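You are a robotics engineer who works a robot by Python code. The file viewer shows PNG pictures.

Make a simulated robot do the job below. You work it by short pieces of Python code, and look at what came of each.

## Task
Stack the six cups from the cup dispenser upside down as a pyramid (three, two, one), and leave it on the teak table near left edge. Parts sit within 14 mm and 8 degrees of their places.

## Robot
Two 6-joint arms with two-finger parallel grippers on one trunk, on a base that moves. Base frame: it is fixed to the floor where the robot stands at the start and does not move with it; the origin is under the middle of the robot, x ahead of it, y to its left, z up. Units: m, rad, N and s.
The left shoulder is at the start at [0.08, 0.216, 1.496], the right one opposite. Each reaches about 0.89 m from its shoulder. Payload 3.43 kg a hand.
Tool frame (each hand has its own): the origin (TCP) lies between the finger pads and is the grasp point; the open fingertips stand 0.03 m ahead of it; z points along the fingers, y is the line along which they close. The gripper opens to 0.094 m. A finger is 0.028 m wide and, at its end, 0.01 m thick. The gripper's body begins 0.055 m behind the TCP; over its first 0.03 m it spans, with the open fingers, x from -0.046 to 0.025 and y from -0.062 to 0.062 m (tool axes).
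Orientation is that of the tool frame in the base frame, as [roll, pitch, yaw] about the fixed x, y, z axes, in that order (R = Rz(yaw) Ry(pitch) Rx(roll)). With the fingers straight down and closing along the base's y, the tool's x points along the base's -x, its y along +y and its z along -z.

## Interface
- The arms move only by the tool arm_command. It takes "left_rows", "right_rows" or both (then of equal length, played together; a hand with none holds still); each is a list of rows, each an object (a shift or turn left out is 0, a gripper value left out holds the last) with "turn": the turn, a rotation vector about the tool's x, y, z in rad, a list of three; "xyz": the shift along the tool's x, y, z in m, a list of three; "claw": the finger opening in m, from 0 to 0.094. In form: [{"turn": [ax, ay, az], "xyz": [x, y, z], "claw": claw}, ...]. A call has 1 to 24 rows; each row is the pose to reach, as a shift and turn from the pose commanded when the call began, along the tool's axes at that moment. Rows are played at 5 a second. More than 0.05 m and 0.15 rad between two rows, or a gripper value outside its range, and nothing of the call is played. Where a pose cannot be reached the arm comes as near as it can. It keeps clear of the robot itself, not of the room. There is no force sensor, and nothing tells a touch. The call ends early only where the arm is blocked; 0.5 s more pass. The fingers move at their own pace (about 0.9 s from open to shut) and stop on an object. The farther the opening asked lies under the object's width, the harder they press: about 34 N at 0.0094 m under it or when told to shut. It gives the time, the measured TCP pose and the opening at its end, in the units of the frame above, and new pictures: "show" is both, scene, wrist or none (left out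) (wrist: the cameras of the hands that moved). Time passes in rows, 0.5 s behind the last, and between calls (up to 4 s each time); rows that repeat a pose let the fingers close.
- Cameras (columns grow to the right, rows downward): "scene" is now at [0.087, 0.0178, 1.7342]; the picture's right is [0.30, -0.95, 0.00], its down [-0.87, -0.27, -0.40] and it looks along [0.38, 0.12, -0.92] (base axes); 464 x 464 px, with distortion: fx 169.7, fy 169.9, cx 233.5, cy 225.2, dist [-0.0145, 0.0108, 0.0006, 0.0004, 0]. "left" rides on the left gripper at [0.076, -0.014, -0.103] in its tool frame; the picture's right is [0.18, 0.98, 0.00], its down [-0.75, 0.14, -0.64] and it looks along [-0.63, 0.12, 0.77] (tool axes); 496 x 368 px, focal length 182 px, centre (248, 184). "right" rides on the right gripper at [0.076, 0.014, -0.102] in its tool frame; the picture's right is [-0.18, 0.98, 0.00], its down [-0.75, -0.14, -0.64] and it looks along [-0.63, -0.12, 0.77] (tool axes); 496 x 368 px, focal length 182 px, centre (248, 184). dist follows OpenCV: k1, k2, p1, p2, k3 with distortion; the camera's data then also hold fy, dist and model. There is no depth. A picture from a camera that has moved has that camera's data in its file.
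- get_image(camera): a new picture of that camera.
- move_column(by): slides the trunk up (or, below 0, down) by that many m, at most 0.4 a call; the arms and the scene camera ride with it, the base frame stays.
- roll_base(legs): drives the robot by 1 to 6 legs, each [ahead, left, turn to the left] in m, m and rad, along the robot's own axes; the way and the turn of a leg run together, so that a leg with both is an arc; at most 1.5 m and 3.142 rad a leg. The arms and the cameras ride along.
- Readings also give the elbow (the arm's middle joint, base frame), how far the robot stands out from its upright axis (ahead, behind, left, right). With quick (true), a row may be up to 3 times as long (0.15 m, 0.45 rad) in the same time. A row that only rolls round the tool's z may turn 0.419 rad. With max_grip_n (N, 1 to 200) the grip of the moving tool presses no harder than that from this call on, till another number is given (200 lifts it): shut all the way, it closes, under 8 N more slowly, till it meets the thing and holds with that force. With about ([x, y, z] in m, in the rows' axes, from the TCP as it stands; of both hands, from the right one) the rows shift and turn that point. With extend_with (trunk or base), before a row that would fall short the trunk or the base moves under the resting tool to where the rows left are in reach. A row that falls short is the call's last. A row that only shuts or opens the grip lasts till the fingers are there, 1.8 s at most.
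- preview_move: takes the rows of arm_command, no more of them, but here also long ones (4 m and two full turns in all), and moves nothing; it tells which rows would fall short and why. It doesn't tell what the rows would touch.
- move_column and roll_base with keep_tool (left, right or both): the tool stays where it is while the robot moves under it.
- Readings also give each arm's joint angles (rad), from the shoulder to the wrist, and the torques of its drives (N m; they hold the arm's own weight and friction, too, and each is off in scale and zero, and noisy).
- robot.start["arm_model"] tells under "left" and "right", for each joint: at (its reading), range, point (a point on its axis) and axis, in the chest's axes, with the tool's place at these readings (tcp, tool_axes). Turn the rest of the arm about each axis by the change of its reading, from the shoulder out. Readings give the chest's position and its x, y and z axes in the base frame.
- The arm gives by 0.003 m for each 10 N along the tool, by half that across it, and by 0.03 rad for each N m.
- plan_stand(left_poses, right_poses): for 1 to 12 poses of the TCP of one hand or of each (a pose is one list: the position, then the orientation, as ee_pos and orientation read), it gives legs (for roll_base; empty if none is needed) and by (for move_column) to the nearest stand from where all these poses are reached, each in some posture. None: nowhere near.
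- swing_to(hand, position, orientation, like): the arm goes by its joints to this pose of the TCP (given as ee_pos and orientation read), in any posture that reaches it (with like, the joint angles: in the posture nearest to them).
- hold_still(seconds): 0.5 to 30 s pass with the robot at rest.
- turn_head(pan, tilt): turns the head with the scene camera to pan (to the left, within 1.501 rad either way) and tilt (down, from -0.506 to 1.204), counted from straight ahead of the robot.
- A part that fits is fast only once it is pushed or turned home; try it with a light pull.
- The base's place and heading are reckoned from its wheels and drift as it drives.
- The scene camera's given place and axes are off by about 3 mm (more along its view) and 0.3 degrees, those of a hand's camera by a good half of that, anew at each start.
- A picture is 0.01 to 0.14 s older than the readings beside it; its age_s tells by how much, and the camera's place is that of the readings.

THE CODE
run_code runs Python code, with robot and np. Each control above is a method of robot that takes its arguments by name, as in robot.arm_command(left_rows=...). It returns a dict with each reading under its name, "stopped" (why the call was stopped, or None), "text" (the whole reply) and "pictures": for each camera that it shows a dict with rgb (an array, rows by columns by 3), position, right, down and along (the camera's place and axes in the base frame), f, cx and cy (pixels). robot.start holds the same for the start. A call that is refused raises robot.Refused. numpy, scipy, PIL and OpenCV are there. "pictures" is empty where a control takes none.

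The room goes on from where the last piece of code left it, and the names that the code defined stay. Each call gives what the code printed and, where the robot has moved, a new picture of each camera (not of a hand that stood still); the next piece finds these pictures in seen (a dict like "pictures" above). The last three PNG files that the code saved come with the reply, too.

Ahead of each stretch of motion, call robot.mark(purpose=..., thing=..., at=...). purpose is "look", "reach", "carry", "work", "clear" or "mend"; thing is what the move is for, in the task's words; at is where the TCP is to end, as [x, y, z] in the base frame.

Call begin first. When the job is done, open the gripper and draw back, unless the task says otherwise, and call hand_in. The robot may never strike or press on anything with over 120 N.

Request:
begin()

```text
The code runs in /workdir/runs/start0.
clock: 0.0
left_ee_pos: [0.5446, 0.3532, 1.0312]
left_orientation: [3.141, 0.001, -3.141]
left_width: 0.0939
left_joint angles: [0.29, 0.384, 0.0, 1.499, 0.0, -1.883, -0.29]
left_joint torques: [0.91, 14.5, -2.43, 4.64, 0.02, 0.02, 0.24]
left_elbow: [0.2425, 0.2662, 1.1743]
right_ee_pos: [0.6285, -0.107, 1.1242]
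right_orientation: [-3.141, 0.0, 3.141]
right_width: 0.0939
right_joint angles: [-0.194, 0.67, 0.0, 1.321, 0.0, -1.991, 0.194]
right_joint torques: [0.51, 19.73, -0.13, 7.76, -0.06, -0.13, -0.01]
right_elbow: [0.3296, -0.1665, 1.2334]
trunk travel left (down, up): [-0.827, 0.013]
robot x, y, heading: [0.0025, -0.0024, -0.002]
stands out: [0.675, 0.332, 0.416, 0.304]
chest position: [0.0008, 0.0009, 1.4953]
chest axes: [[1.0, 0.0, -0.0003], [0.0, 1.0, -0.0001], [0.0003, 0.0001, 1.0]]
head pan, tilt: [0.304, 1.155]
at 0 s; pictures: scene, right, left
```

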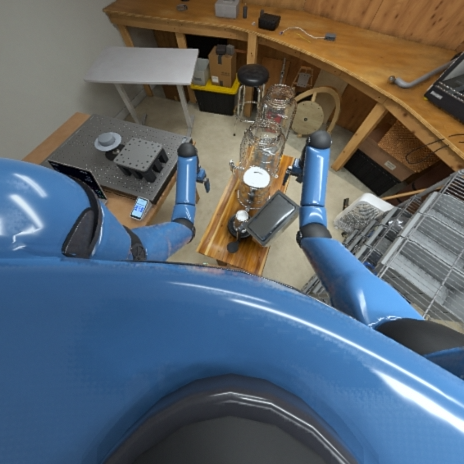

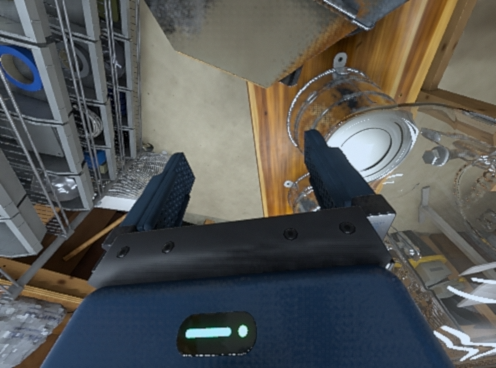

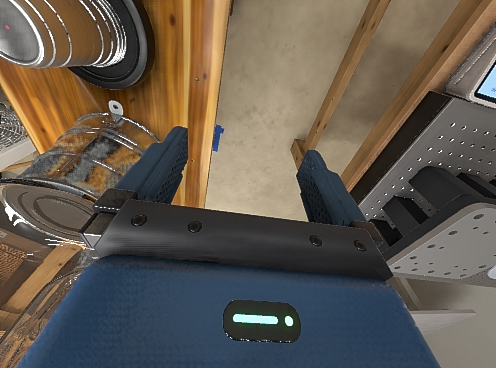

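```python
from PIL import Image
import cv2, json
s=robot.start
print(s.keys())
print(s['text'])
print(s['arm_model'])
for k,p in s['pictures'].items():
    print(k,{a:(b if a!='rgb' else b.shape) for a,b in p.items()})
def save(img,name,crop=None,z=3):
    if crop: img=img[crop[1]:crop[3],crop[0]:crop[2]]
    im=cv2.resize(img,None,fx=z,fy=z,interpolation=cv2.INTER_CUBIC)
    Image.fromarray(im).save(name)
save(s['pictures']['scene']['rgb'],'a.png',(170,50,350,290),5)
save(s['pictures']['left']['rgb'],'b.png',None,2.5)
save(s['pictures']['right']['rgb'],'c.png',None,2.5)
```

```text
dict_keys(['stopped', 'text', 'clock', 'left_ee_pos', 'left_orientation', 'left_width', 'left_joint angles', 'left_joint torques', 'left_elbow', 'right_ee_pos', 'right_orientation', 'right_width', 'right_joint angles', 'right_joint torques', 'right_elbow', 'trunk travel left (down, up)', 'robot x, y, heading', 'stands out', 'chest position', 'chest axes', 'head pan, tilt', 'pictures', 'arm_model'])
clock: 0.0
left_ee_pos: [0.5446, 0.3532, 1.0312]
left_orientation: [3.141, 0.001, -3.141]
left_width: 0.0939
left_joint angles: [0.29, 0.384, 0.0, 1.499, 0.0, -1.883, -0.29]
left_joint torques: [0.91, 14.5, -2.43, 4.64, 0.02, 0.02, 0.24]
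left_elbow: [0.2425, 0.2662, 1.1743]
right_ee_pos: [0.6285, -0.107, 1.1242]
right_orientation: [-3.141, 0.0, 3.141]
right_width: 0.0939
right_joint angles: [-0.194, 0.67, 0.0, 1.321, 0.0, -1.991, 0.194]
right_joint torques: [0.51, 19.73, -0.13, 7.76, -0.06, -0.13, -0.01]
right_elbow: [0.3296, -0.1665, 1.2334]
trunk travel left (down, up): [-0.827, 0.013]
robot x, y, heading: [0.0025, -0.0024, -0.002]
stands out: [0.675, 0.332, 0.416, 0.304]
chest position: [0.0008, 0.0009, 1.4953]
chest axes: [[1.0, 0.0, -0.0003], [0.0, 1.0, -0.0001], [0.0003, 0.0001, 1.0]]
head pan, tilt: [0.304, 1.155]
{'left': {'at': [0.28903, 0.38467, 0.0, 1.49941, 0.0, -1.88408, -0.28903], 'range': [[-1.8675, 1.8675], [-1.15192, 2.16421], [0.0, 0.0], [0.03491, 2.56563], [-2.86234, 2.86234], [-2.00713, 2.00713], [-3.00197, 3.00197]], 'point': [[0.0795, 0.2155, 0.1021], [0.0796, 0.2155, 0.0002], [0.1187, 0.2272, -0.1005], [0.2429, 0.2641, -0.3218], [0.3465, 0.2949, -0.3256], [0.5434, 0.3535, -0.259], [0.5434, 0.3535, -0.329]], 'axis': [[-0.0003, -0.0001, 1.0], [0.285, -0.9585, 0.0], [0.0, 0.0, 0.0], [0.285, -0.9585, 0.0], [-0.9118, -0.2711, -0.3085], [0.285, -0.9585, 0.0], [-0.0003, -0.0001, 1.0]], 'slides': [False, False, False, False, False, False, False], 'tcp': [0.5435, 0.3535, -0.464], 'tool_axes': [[-1.0, 0.0, -0.0003], [0.0, 1.0, 0.0001], [0.0003, 0.0001, -1.0]]}, 'right': {'at': [-0.19443, 0.66951, 0.0, 1.32121, 0.0, -1.99072, 0.1946], 'range': [[-1.8675, 1.8675], [-1.15192, 2.16421], [0.0, 0.0], [0.03491, 2.56563], [-2.86234, 2.86234], [-2.00713, 2.00713], [-3.00197, 3.00197]], 'point': [[0.0795, -0.2157, 0.1021], [0.0796, -0.2157, 0.0002], [0.1458, -0.2027, -0.085], [0.3288, -0.1666, -0.261], [0.4346, -0.1458, -0.2533], [0.6281, -0.1077, -0.1652], [0.6281, -0.1077, -0.2352]], 'axis': [[0.0003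, 0.0001, -1.0], [0.1933, -0.9811, 0.0], [0.0, 0.0, 0.0], [0.1933, -0.9811, 0.0], [0.8958, 0.1765, 0.408], [0.1933, -0.9811, 0.0], [0.0003, 0.0, -1.0]], 'slides': [False, False, False, False, False, False, False], 'tcp': [0.6281, -0.1077, -0.3702], 'tool_axes': [[-1.0, 0.0001, -0.0003], [0.0001, 1.0, 0.0], [0.0003, 0.0, -1.0]]}}
scene {'position': array([0.087 , 0.0178, 1.7342]), 'right': array([ 0.2996, -0.9541,  0.    ]), 'down': array([-0.8732, -0.2742, -0.403 ]), 'along': array([ 0.3845,  0.1208, -0.9152]), 'f': 169.7, 'cx': 233.5, 'cy': 225.2, 'fy': 169.9, 'dist': array([-0.0145,  0.0108,  0.0006,  0.0004,  0.    ]), 'model': 'radial', 'age_s': 0.122, 'rgb': (464, 464, 3)}
right {'position': array([ 0.5517, -0.0921,  1.2284]), 'right': array([ 1.840e-01,  9.829e-01, -2.000e-04]), 'down': array([ 0.7536, -0.1409,  0.6421]), 'along': array([ 0.6311, -0.1183, -0.7667]), 'f': 182.0, 'cx': 248.0, 'cy': 184.0, 'age_s': 0.13, 'rgb': (368, 496, 3)}
left {'position': array([0.4673, 0.3403, 1.1343]), 'right': array([-0.1836,  0.983 , -0.001 ]), 'down': array([0.7526, 0.1411, 0.6432]), 'along': array([ 0.6324,  0.1174, -0.7658]), 'f': 182.0, 'cx': 248.0, 'cy': 184.0, 'age_s': 0.106, 'rgb': (368, 496, 3)}
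at 0 s; pictures: a.png, b.png, c.png
```

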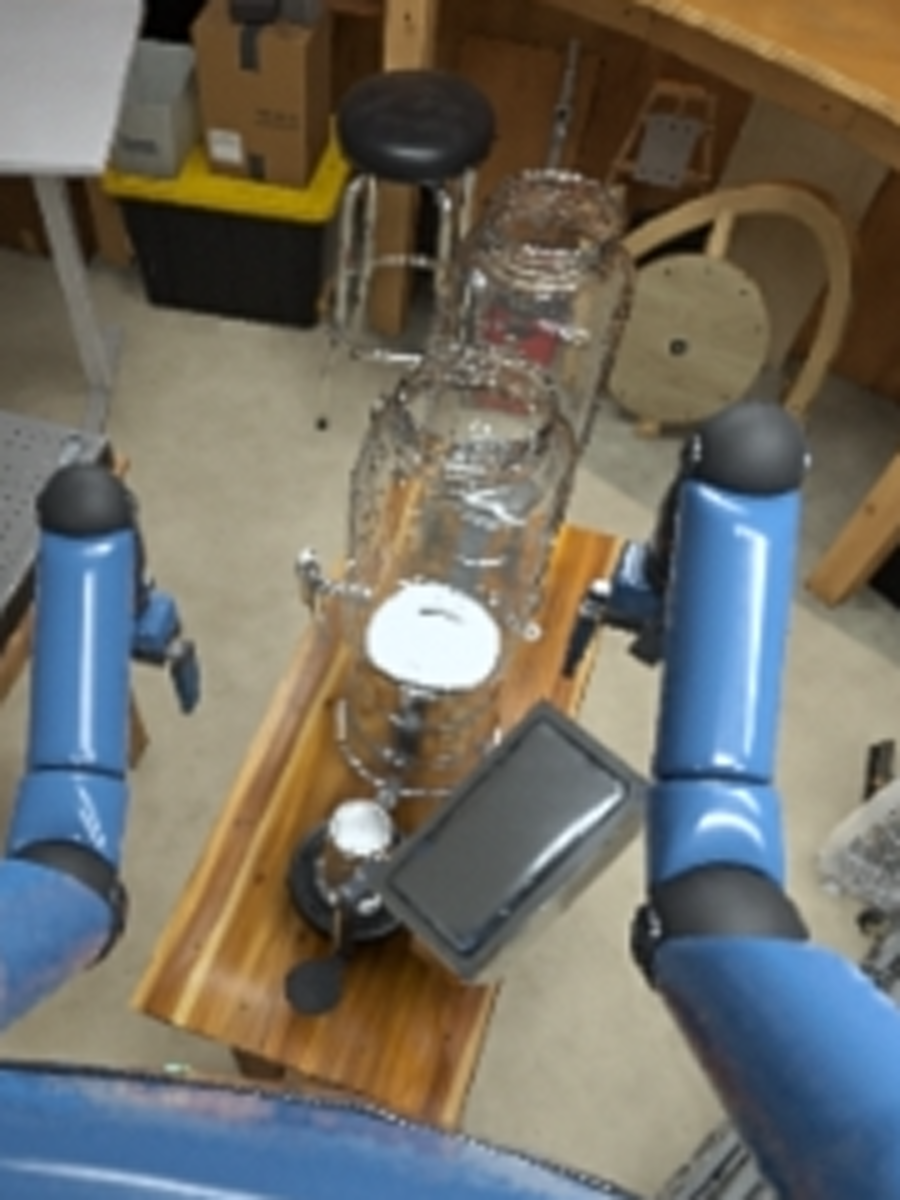

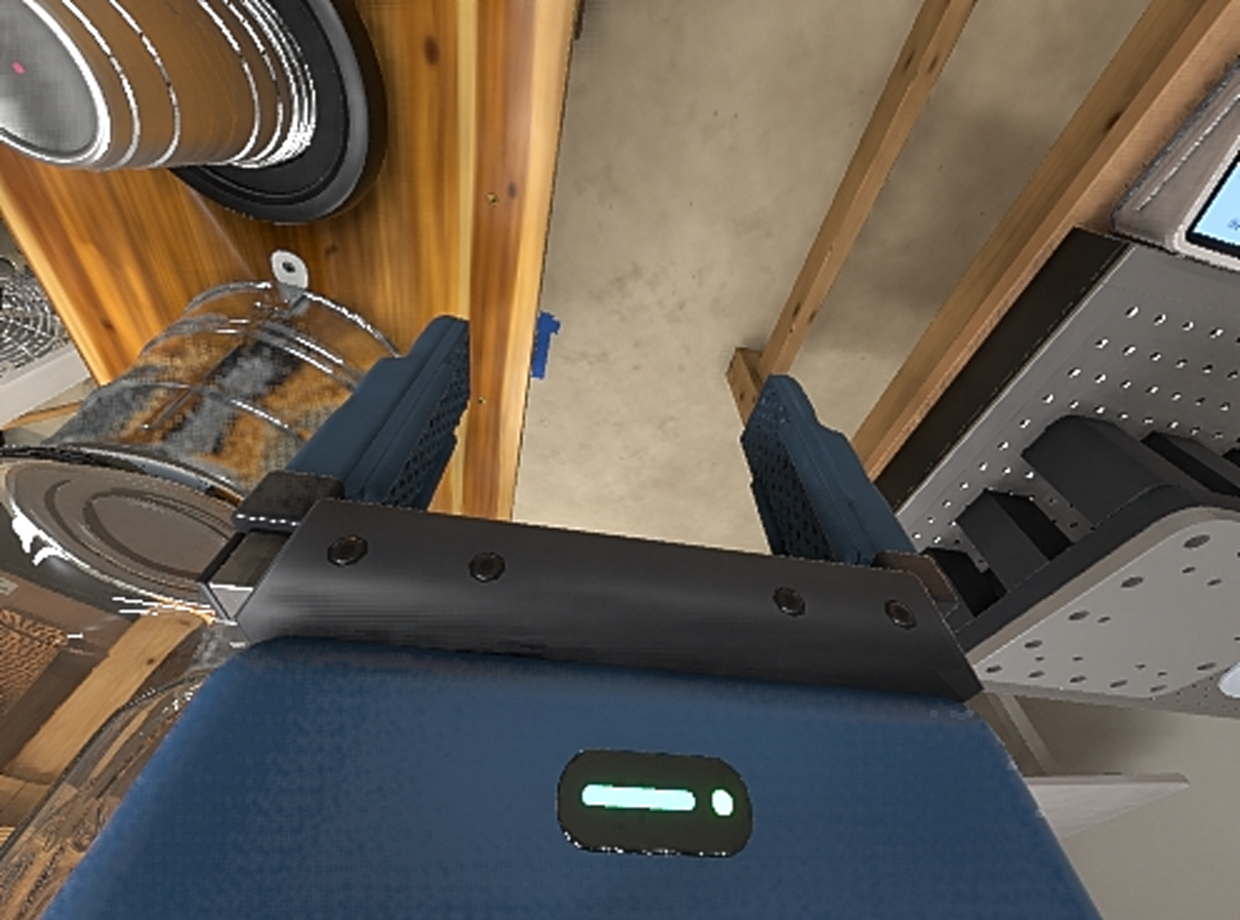

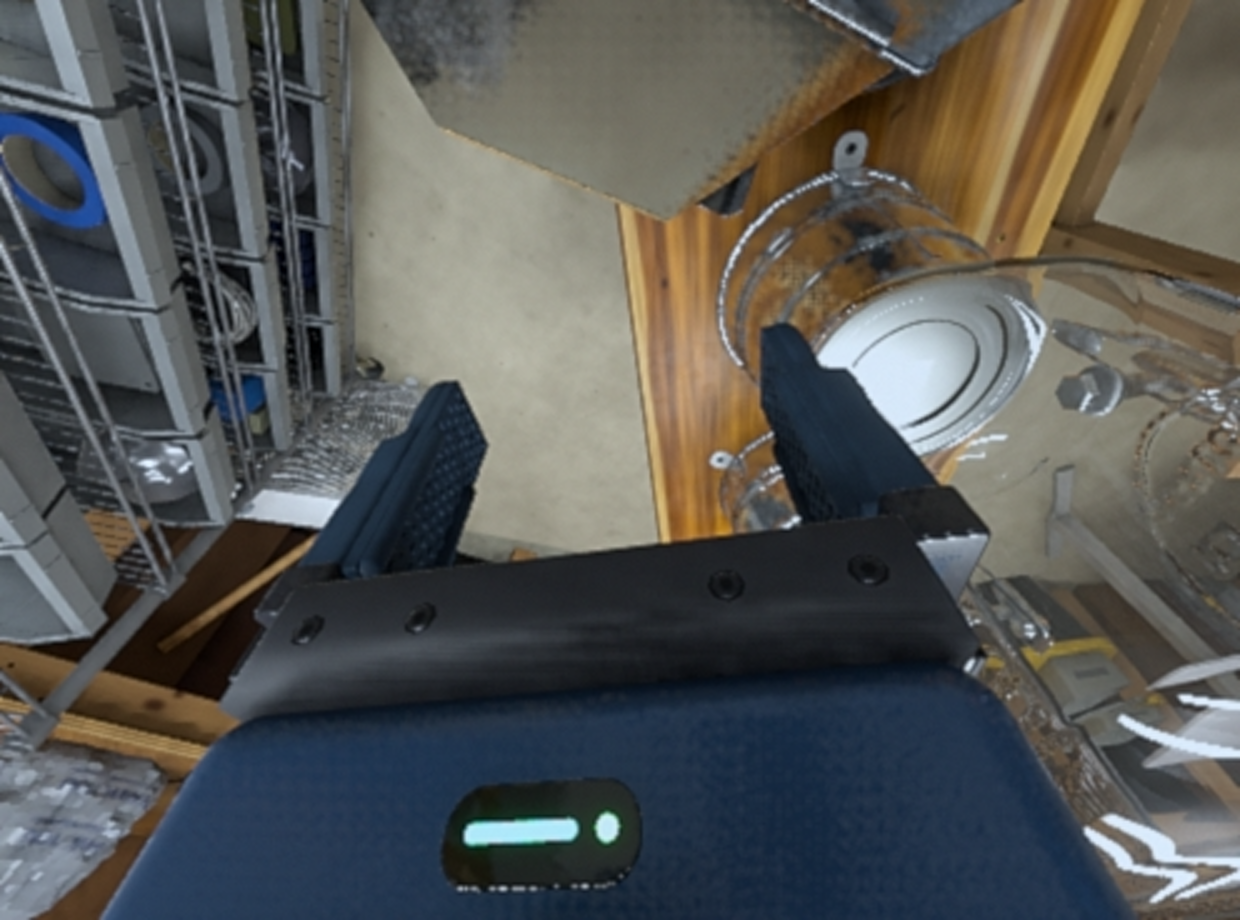

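```python
def grab(cam,n=1):
    ims=[]
    for i in range(n):
        r=robot.get_image(camera=cam); p=r['pictures'][cam]; ims.append(p['rgb'].astype(np.float32))
    p=dict(p); p['rgb']=np.clip(np.mean(ims,0),0,255).astype(np.uint8)
    return p
S0=grab('scene',4); L0=grab('left',3); R0=grab('right',3)
save(S0['rgb'],'a.png',(190,180,310,290),10)
save(L0['rgb'],'b.png',(0,0,250,190),5)
save(S0['rgb'],'c.png',None,2.5)
print(robot.get_image(camera='scene')['text'])
```

```text
taken
at 0 s; pictures: a.png, b.png, c.png
```

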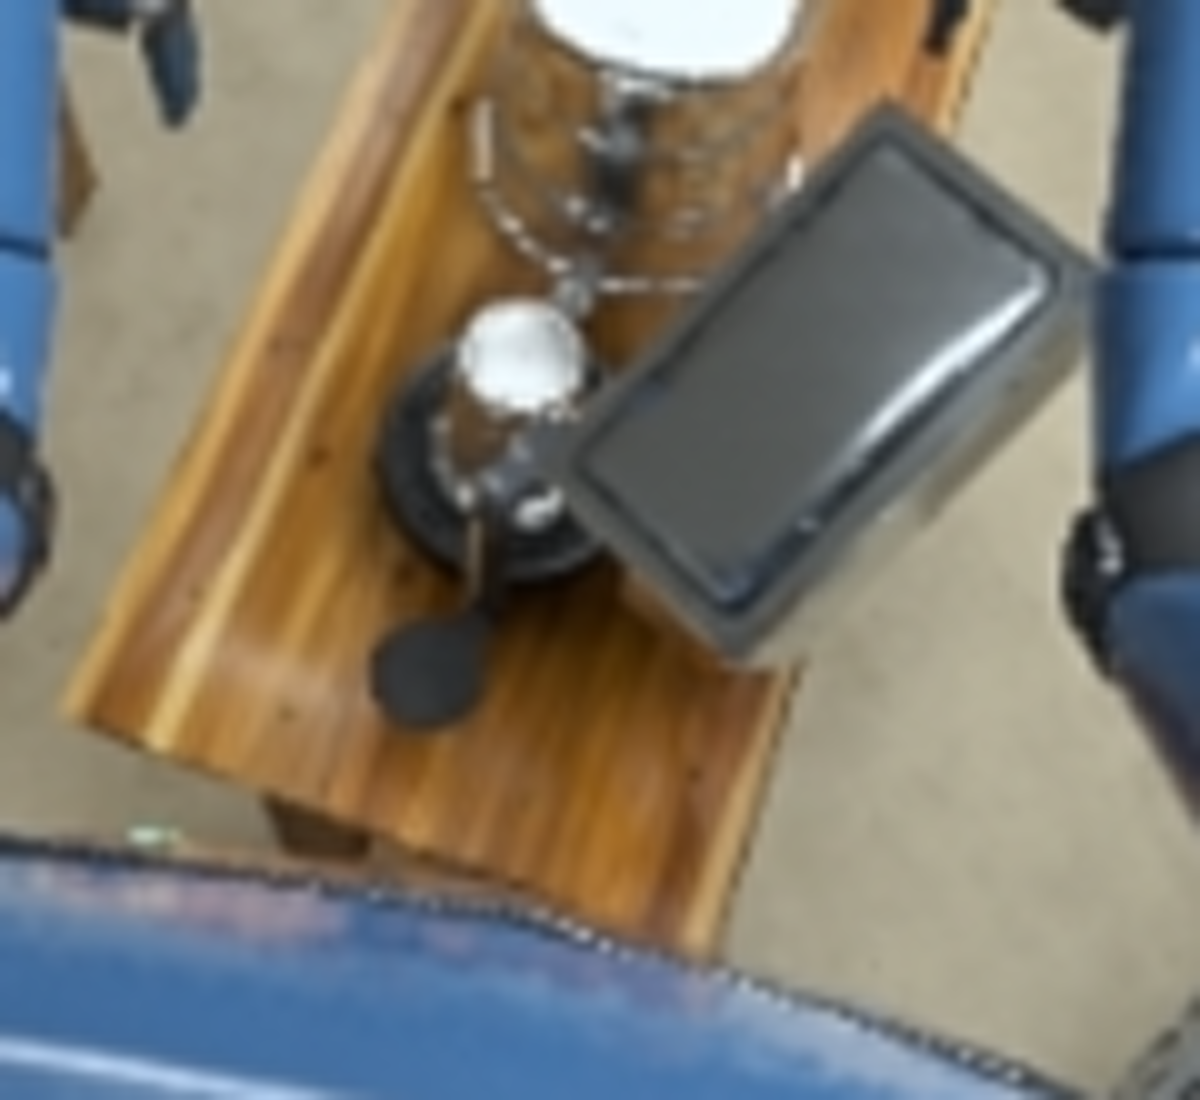

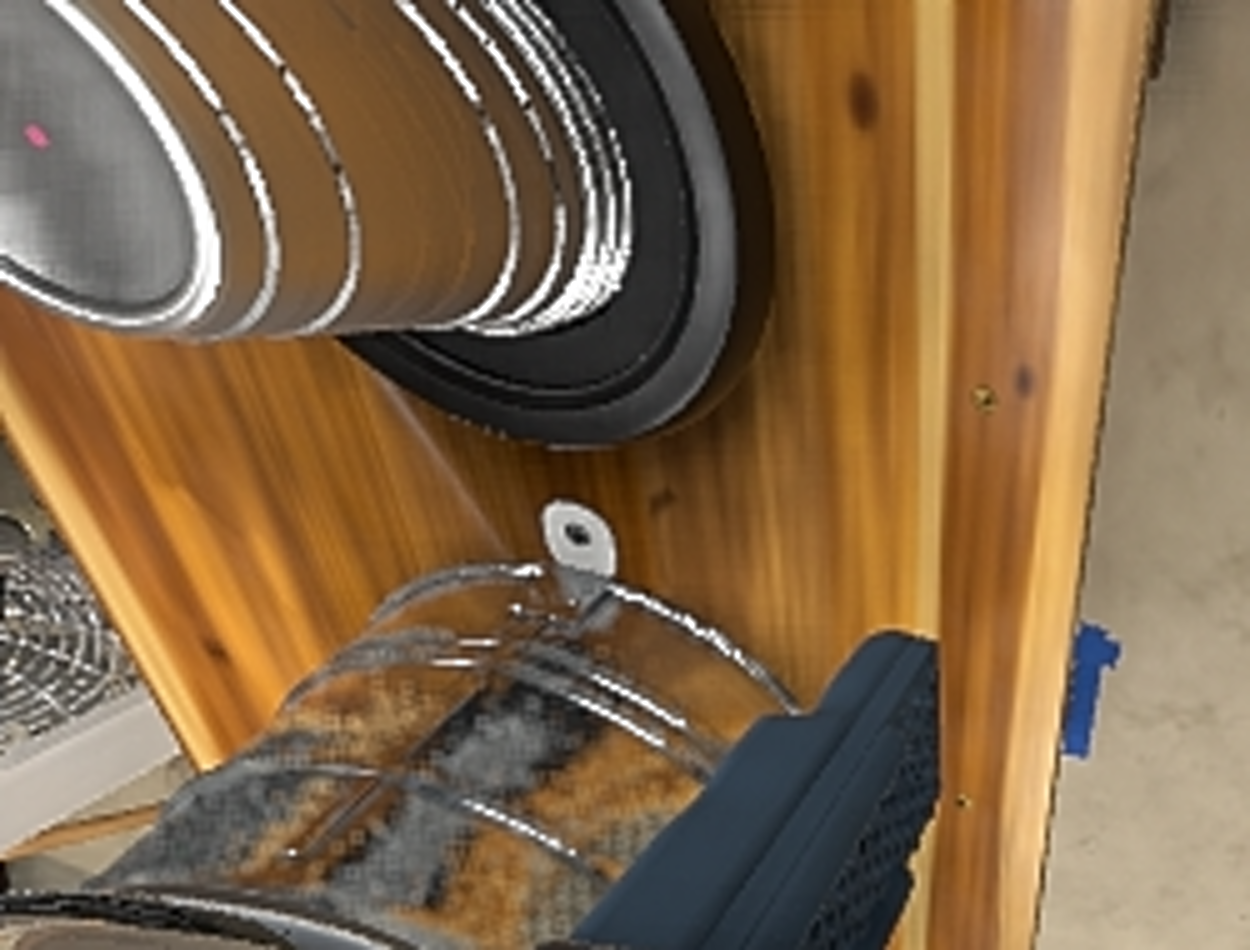

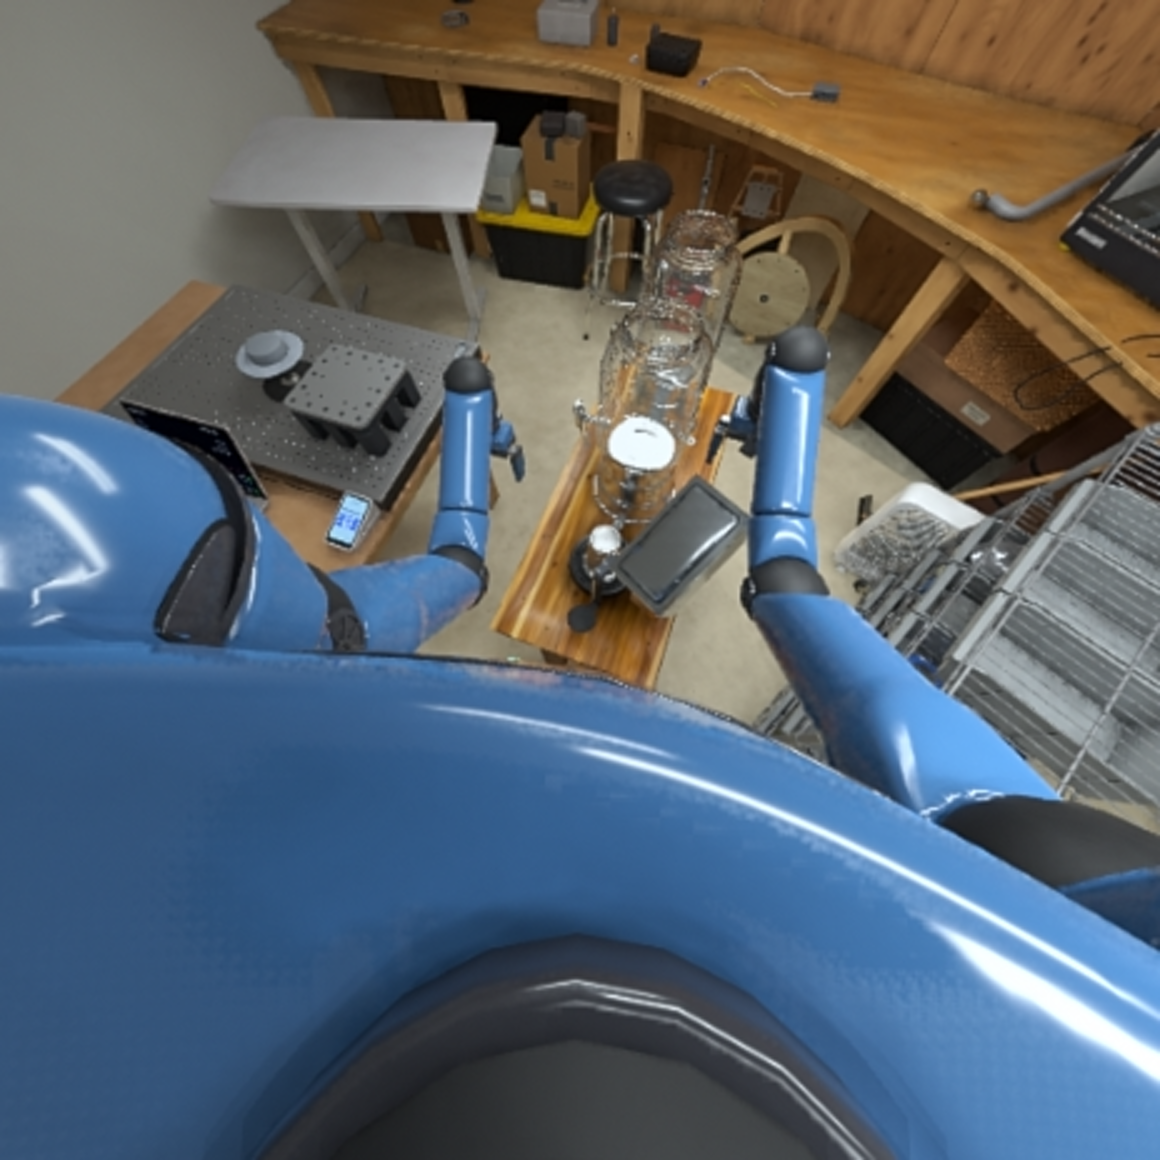

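```python
from scipy.spatial.transform import Rotation as Rot
from scipy.optimize import least_squares
def Kd(p):
    K=np.array([[p['f'],0,p['cx']],[0,p.get('fy',p['f']),p['cy']],[0,0,1.]])
    return K,np.array(p.get('dist',np.zeros(5)),float)
def Rc(p):
    M=np.array([p['right'],p['down'],p['along']],float).T
    U,_,V=np.linalg.svd(M); return U@V
OFF=0.5  # continuous coords (pixel edge at integer) are used all through
def ray(p,uv):
    K,d=Kd(p)
    q=cv2.undistortPoints(np.array([[uv]],float),K,d)[0,0]
    v=Rc(p)@np.array([q[0],q[1],1]); return np.array(p['position'],float),v/np.linalg.norm(v)
def proj(p,X):
    K,d=Kd(p); X=np.atleast_2d(np.array(X,float))
    c=(X-p['position'])@Rc(p)
    x=c[:,0]/c[:,2]; y=c[:,1]/c[:,2]; r2=x*x+y*y
    k=1+d[0]*r2+d[1]*r2**2+d[4]*r2**3
    xd=x*k+2*d[2]*x*y+d[3]*(r2+2*x*x); yd=y*k+d[2]*(r2+2*y*y)+2*d[3]*x*y
    return np.c_[K[0,0]*xd+K[0,2],K[1,1]*yd+K[1,2]]
def tri(obs):
    A=np.zeros((3,3));b=np.zeros(3)
    for p,uv in obs:
        o,v=ray(p,uv); M=np.eye(3)-np.outer(v,v); A+=M;b+=M@o
    X=np.linalg.solve(A,b)
    return X.round(4),[ (proj(p,X)[0]-uv).round(1).tolist() for p,uv in obs]
def onz(p,uv,z):
    o,v=ray(p,uv); return (o+v*(z-o[2])/v[2]).round(4)
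print('tab',tri([(L0,(115.4,107)),(R0,(340,59.2)),(S0,(247.5,209.3))]))
print('cup top',tri([(L0,(7.2,27)),(S0,(242.3,215.4))]))
print('knot',tri([(L0,(862/5,100/5)),(S0,(190+31.8,180+45.8))]))
save(R0['rgb'],'a.png',(200,0,496,200),4)
```

```text
tab (array([0.6345, 0.0952, 0.7509]), [[-0.6, 0.7], [-0.4, 0.5], [-0.3, 0.3]])
cup top (array([0.5102, 0.1003, 0.8928]), [[-0.2, 1.7], [-0.1, 0.2]])
knot (array([0.4765, 0.2186, 0.7437]), [[-0.2, 0.2], [-0.1, 0.0]])
at 0 s; pictures: a.png
```

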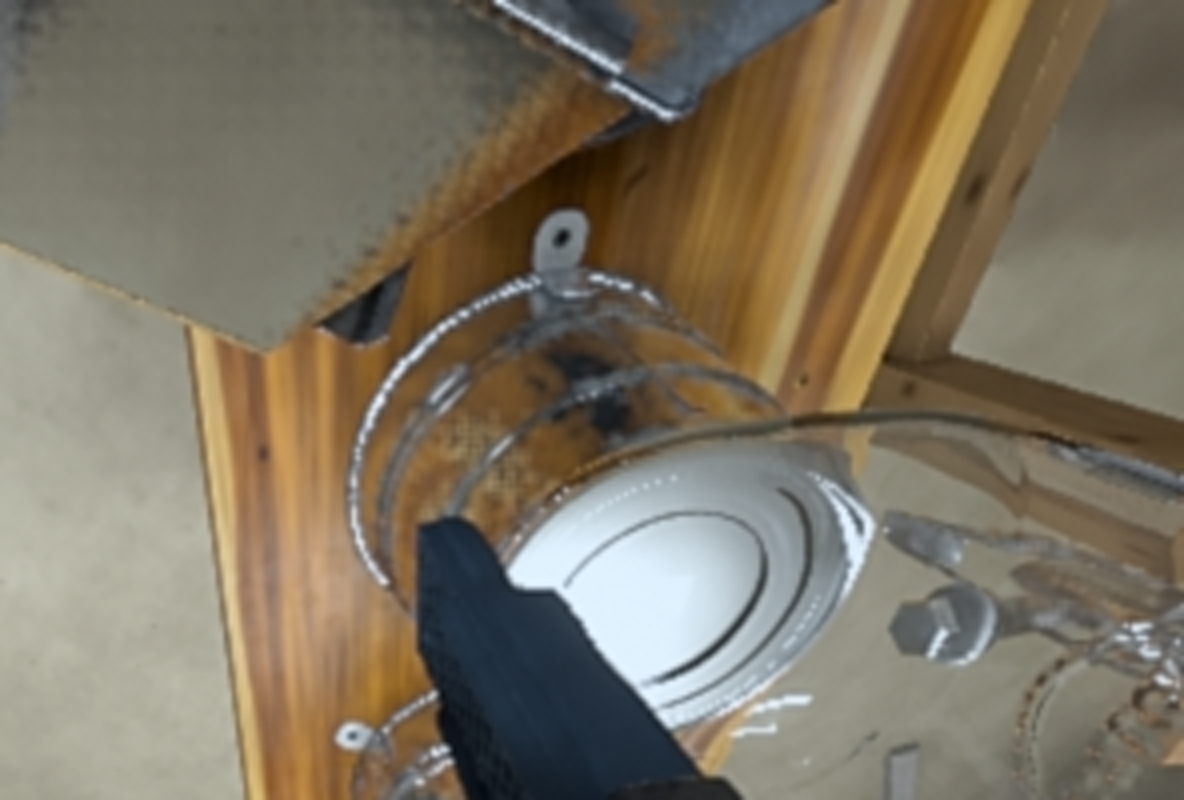

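```python
def ortho(p,z,xr,yr,res=0.001,grid=0.05):
    xs=np.arange(xr[1],xr[0],-res); ys=np.arange(yr[1],yr[0],-res)
    Y,X=np.meshgrid(ys,xs)
    P=np.c_[X.ravel(),Y.ravel(),np.full(X.size,z)]
    uv=(proj(p,P)-0.5).astype(np.float32)
    im=cv2.remap(p['rgb'],uv[:,0].reshape(X.shape),uv[:,1].reshape(X.shape),cv2.INTER_CUBIC).copy()
    if grid:
      for x in np.arange(np.ceil(xr[0]/grid)*grid,xr[1],grid):
        r=int(round((xr[1]-x)/res)); ov=im.copy(); cv2.line(ov,(0,r),(im.shape[1],r),(0,255,255),1); im=cv2.addWeighted(ov,.35,im,.65,0); cv2.putText(im,'%.2f'%x,(2,r-2),0,0.45,(0,255,255),1)
      for y in np.arange(np.ceil(yr[0]/grid)*grid,yr[1],grid):
        c=int(round((yr[1]-y)/res)); ov=im.copy(); cv2.line(ov,(c,0),(c,im.shape[0]),(0,255,255),1); im=cv2.addWeighted(ov,.35,im,.65,0); cv2.putText(im,'%.2f'%y,(c+2,12),0,0.45,(0,255,255),1)
    return im
ZT=0.748
Image.fromarray(ortho(S0,ZT,(0.2,1.2),(-0.3,0.45),0.0008)).save('a.png')
Image.fromarray(ortho(L0,ZT,(0.3,0.9),(-0.2,0.4),0.0006)).save('b.png')
```

```text
at 0 s; pictures: a.png, b.png
```

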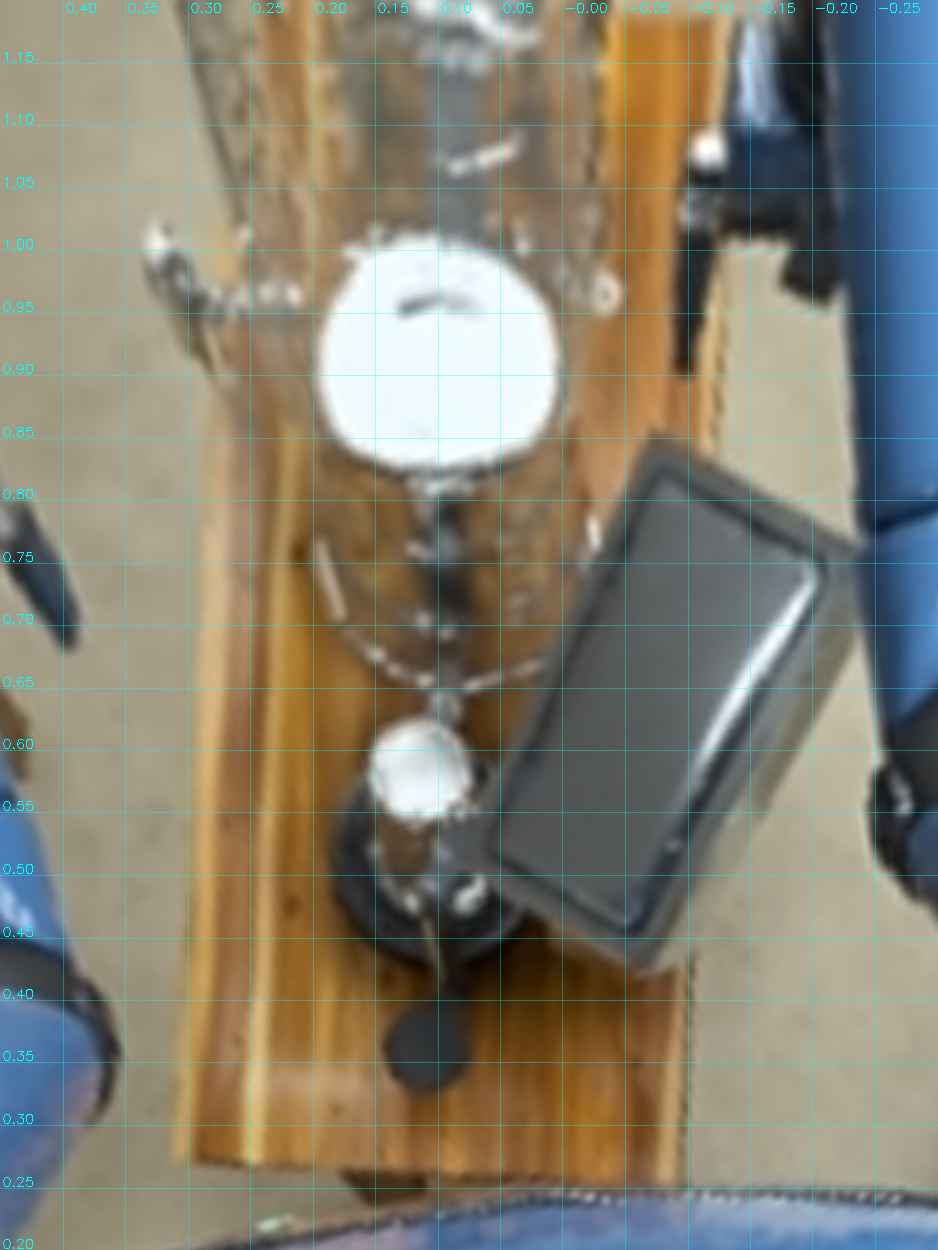

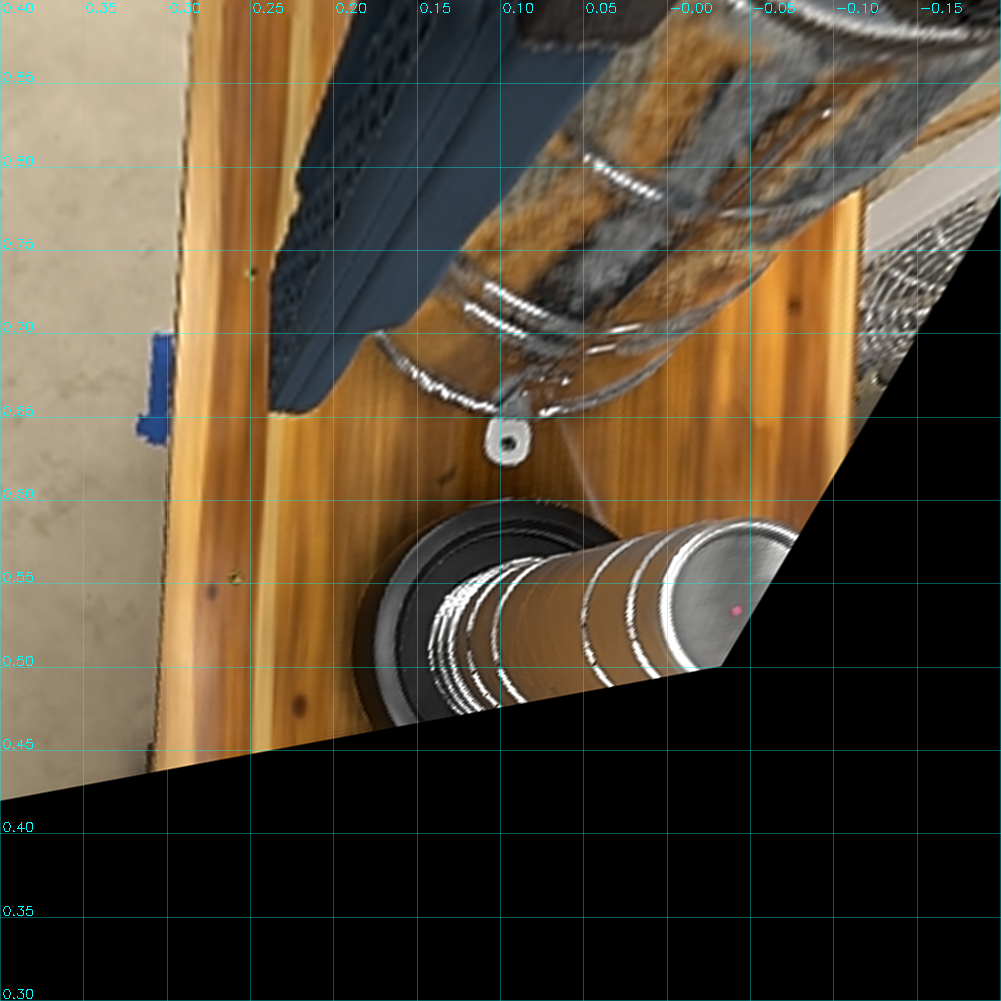

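```python
AM=s['arm_model']
def fk(q,hand='left',allpts=False):
    m=AM[hand]; R=np.eye(3); t=np.zeros(3); pts=[]
    for i in range(7):
        a=np.array(m['axis'][i]); pt=np.array(m['point'][i]); pts.append(R@pt+t)
        if np.linalg.norm(a)<.5: continue
        Ri=Rot.from_rotvec(a/np.linalg.norm(a)*(q[i]-m['at'][i])).as_matrix()
        t=t+R@(pt-Ri@pt); R=R@Ri
    c=np.array(s['chest position'])
    P=R@np.array(m['tcp'])+t+c; A=R@np.array(m['tool_axes']).T
    return (P,A,np.array(pts)+c) if allpts else (P,A)
IDX=[0,1,3,4,5,6]
def ik(P,A,q0=None,hand='left'):
    q0=np.array(q0 if q0 is not None else AM[hand]['at'],float)
    def f(x):
        q=q0.copy(); q[IDX]=x; p,a=fk(q,hand)
        return np.r_[p-P,0.3*Rot.from_matrix(a@A.T).as_rotvec()]
    r=least_squares(f,q0[IDX]); q=q0.copy(); q[IDX]=r.x
    return q,np.abs(r.fun).max()
def Rdown(yaw=0,tilt=0):
    # yaw about base z; tilt>0: fingers lean forward (away from the camera side)
    return Rot.from_euler('z',yaw).as_matrix()@Rot.from_euler('y',-tilt).as_matrix()@np.diag([-1.,1,-1])
for P in [(0.51,0.10,0.87),(0.51,0.10,1.02),(0.33,0.25,0.84),(0.33,0.25,1.0),(0.42,0.25,1.06),(0.42,0.25,1.12),(0.47,0.25,1.06),(0.47,0.25,1.12),(0.38,0.25,1.03)]:
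    q,e=ik(np.array(P),Rdown()); print(P,q.round(2),round(e,4),fk(q,allpts=True)[2][3].round(3))
# epipolar curves of the box corners (scene) in the right camera
im=cv2.resize(R0['rgb'],None,fx=2.5,fy=2.5,interpolation=cv2.INTER_CUBIC)
cs={'FL':(278.5,190),'FR':(300,207.5),'low':(282.5,232),'NR':(264,246.5),'NL':(245.5,227)}
for k,uv in cs.items():
    for z in np.arange(0.75,1.25,0.05):
        X=onz(S0,uv,z); u=proj(R0,X)[0]*2.5
        if abs(u).max()<2000:
            cv2.circle(im,tuple(u.astype(int)),3,(255,0,0),-1); cv2.putText(im,'%s%.2f'%(k,z),tuple(u.astype(int)),0,0.45,(255,255,0),1)
Image.fromarray(im).save('a.png')
```

```text
(0.51, 0.1, 0.87) [-0.26  0.28  0.    1.14  0.   -1.43  0.26] 0.0 [0.212 0.181 1.158]
(0.51, 0.1, 1.02) [-0.26  0.27  0.    1.63  0.   -1.9   0.26] 0.0 [0.209 0.182 1.156]
(0.33, 0.25, 0.84) [ 0.13 -0.25  0.    1.65  0.   -1.4  -0.13] 0.0 [0.026 0.209 1.135]
(0.33, 0.25, 1.0) [ 0.13 -0.27  0.    2.17  0.   -1.9  -0.13] 0.0 [0.02  0.208 1.136]
(0.42, 0.25, 1.06) [ 0.1   0.03  0.    2.07  0.   -2.11 -0.1 ] 0.0 [0.129 0.221 1.135]
(0.42, 0.25, 1.12) [ 0.1   0.12  0.    2.18  0.   -2.3  -0.1 ] 0.0 [0.16  0.224 1.14 ]
(0.47, 0.25, 1.06) [ 0.09  0.16  0.    1.91  0.   -2.08 -0.09] 0.0 [0.175 0.225 1.144]
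(0.47, 0.25, 1.12) [ 0.09  0.24  0.    2.02  0.   -2.26 -0.09] 0.0 [0.202 0.227 1.152]
(0.38, 0.25, 1.03) [ 0.11 -0.1   0.    2.12  0.   -2.02 -0.11] 0.0 [0.079 0.216 1.131]
at 0 s; pictures: a.png
```

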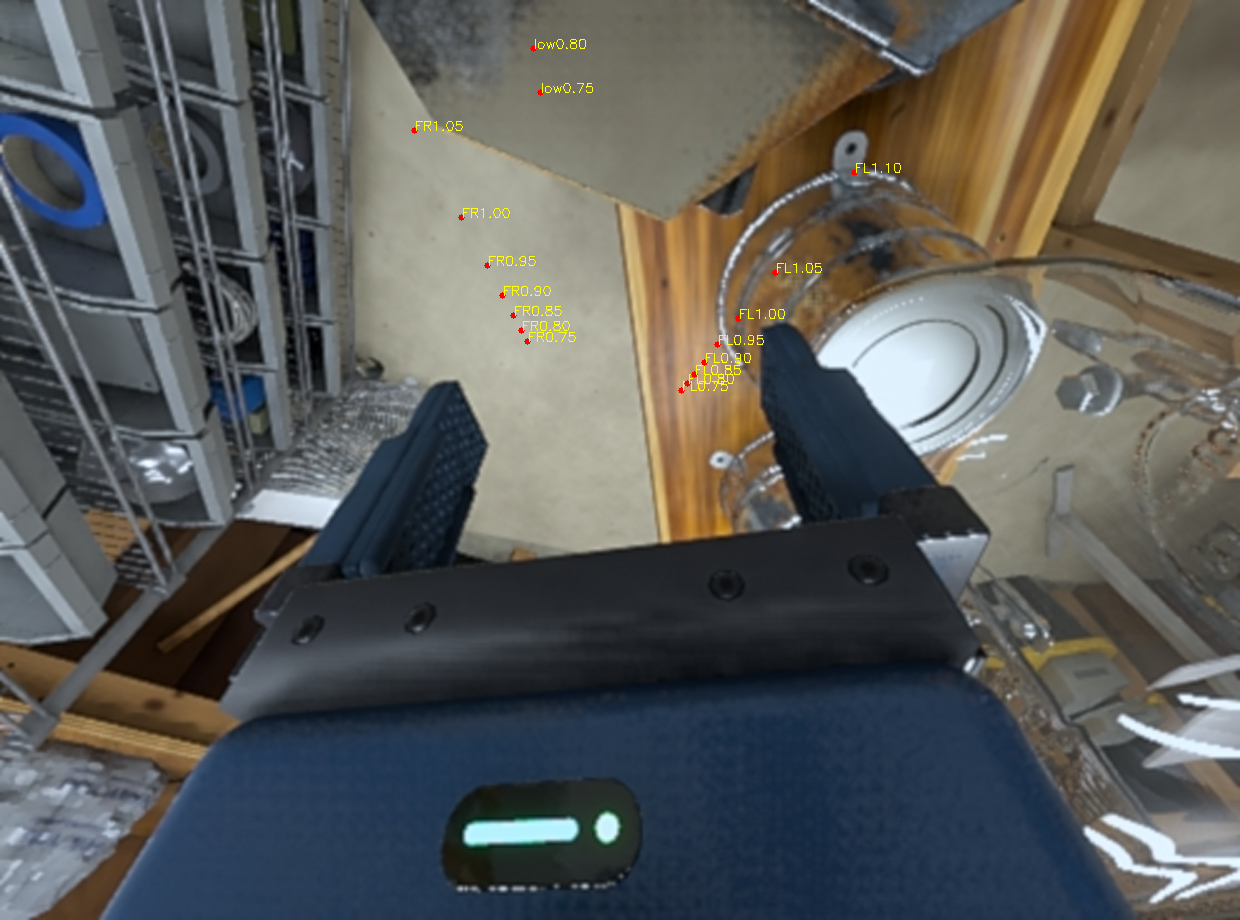

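```python
def meas(r,hand='left'):
    return np.array(r[hand+'_ee_pos'],float),Rot.from_euler('xyz',r[hand+'_orientation']).as_matrix()
CMD={'P':np.array(s['left_ee_pos'],float),'R':Rdown(),'w':0.094}
LAST={'r':s}
def torows(poses):
    rows=[]
    for P,R,w in poses:
        rows.append({'xyz':(CMD['R'].T@(P-CMD['P'])).tolist(),'turn':Rot.from_matrix(CMD['R'].T@R).as_rotvec().tolist(),'claw':float(w)})
    return rows
def play(poses,show='both',**kw):
    r=robot.arm_command(left_rows=torows(poses),show=show,**kw)
    CMD['P'],CMD['R'],CMD['w']=np.array(poses[-1][0],float),poses[-1][1],poses[-1][2]
    P,R=meas(r); LAST['r']=r
    print('t',r['clock'],'stopped',r['stopped'],'P',P,'err mm',((P-CMD['P'])*1000).round(1),'rot err',Rot.from_matrix(R@CMD['R'].T).as_rotvec().round(4),'w',r['left_width'],'q',r['left_joint angles'],'chest',r['chest position'])
    return r
def line(P,R,w=None,n=None,start=None,vmax=0.04,amax=0.12):
    P0,R0_,w0=start if start else (CMD['P'],CMD['R'],CMD['w'])
    P=np.array(P,float); w=w0 if w is None else w
    rv=Rot.from_matrix(R0_.T@R).as_rotvec()
    if n is None: n=max(2,int(np.ceil(1.5*max(np.linalg.norm(P-P0)/vmax,np.linalg.norm(rv)/amax))))
    out=[]
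    for i in range(1,n+1):
        t=i/n; u=t*t*(3-2*t)
        out.append((P0+u*(P-P0),R0_@Rot.from_rotvec(u*rv).as_matrix(),w0+u*(w-w0)))
    return out
def check(poses):
    q=np.array(LAST['r']['left_joint angles'],float); rg=np.array(AM['left']['range']); worst=9
    for P,R,w in poses:
        q,e=ik(P,R,q); m=np.minimum(q-rg[:,0],rg[:,1]-q)[IDX].min(); worst=min(worst,m)
        if e>1e-3 or m<0.02: print('problem',P.round(3),q.round(2),e)
    print('rows',len(poses),'end q',q.round(2),'limit margin',round(worst,3))
d=np.deg2rad
tgt=np.array([0.45,0.25,0.99]); Rt=Rdown(d(-45),d(20))
ps=line(tgt,Rt); check(ps)
print(robot.preview_move(left_rows=torows(ps))['text'])
print(fk(ik(tgt,Rt)[0],allpts=True)[2].round(3))
```

```text
rows 11 end q [ 0.25 -0.06  0.    1.91  0.3  -1.66 -0.98] limit margin 0.126
every row is in reach
[[0.08  0.216 1.597]
 [0.08  0.216 1.495]
 [0.074 0.215 1.387]
 [0.095 0.22  1.132]
 [0.199 0.247 1.124]
 [0.4   0.3   1.183]
 [0.417 0.283 1.117]]
at 0 s; pictures: scene
```

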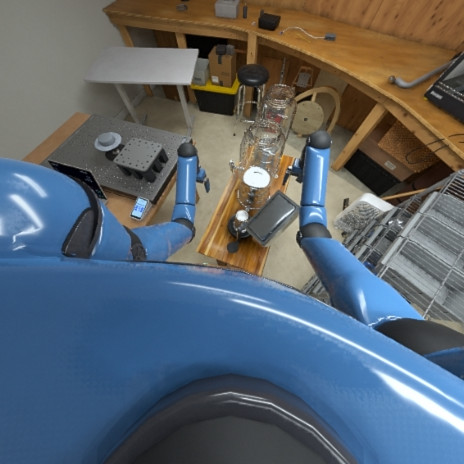

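```python
robot.mark(purpose='reach',thing='top cup in the cup dispenser',at=tgt.tolist())
r=play(ps)
L1=grab('left',3); S1=grab('scene',3)
save(L1['rgb'],'a.png',None,3)
save(S1['rgb'],'b.png',(170,150,330,290),7)
```

```text
t 2.7 stopped None P [0.4481 0.2508 0.9901] err mm [-1.9  0.8  0.1] rot err [-0.0024  0.0011 -0.0041] w 0.0939 q [0.258, -0.061, 0.0, 1.908, 0.304, -1.663, -0.99] chest [0.0009, 0.0009, 1.4953]
at 3 s; pictures: scene, left, a.png, b.png
```

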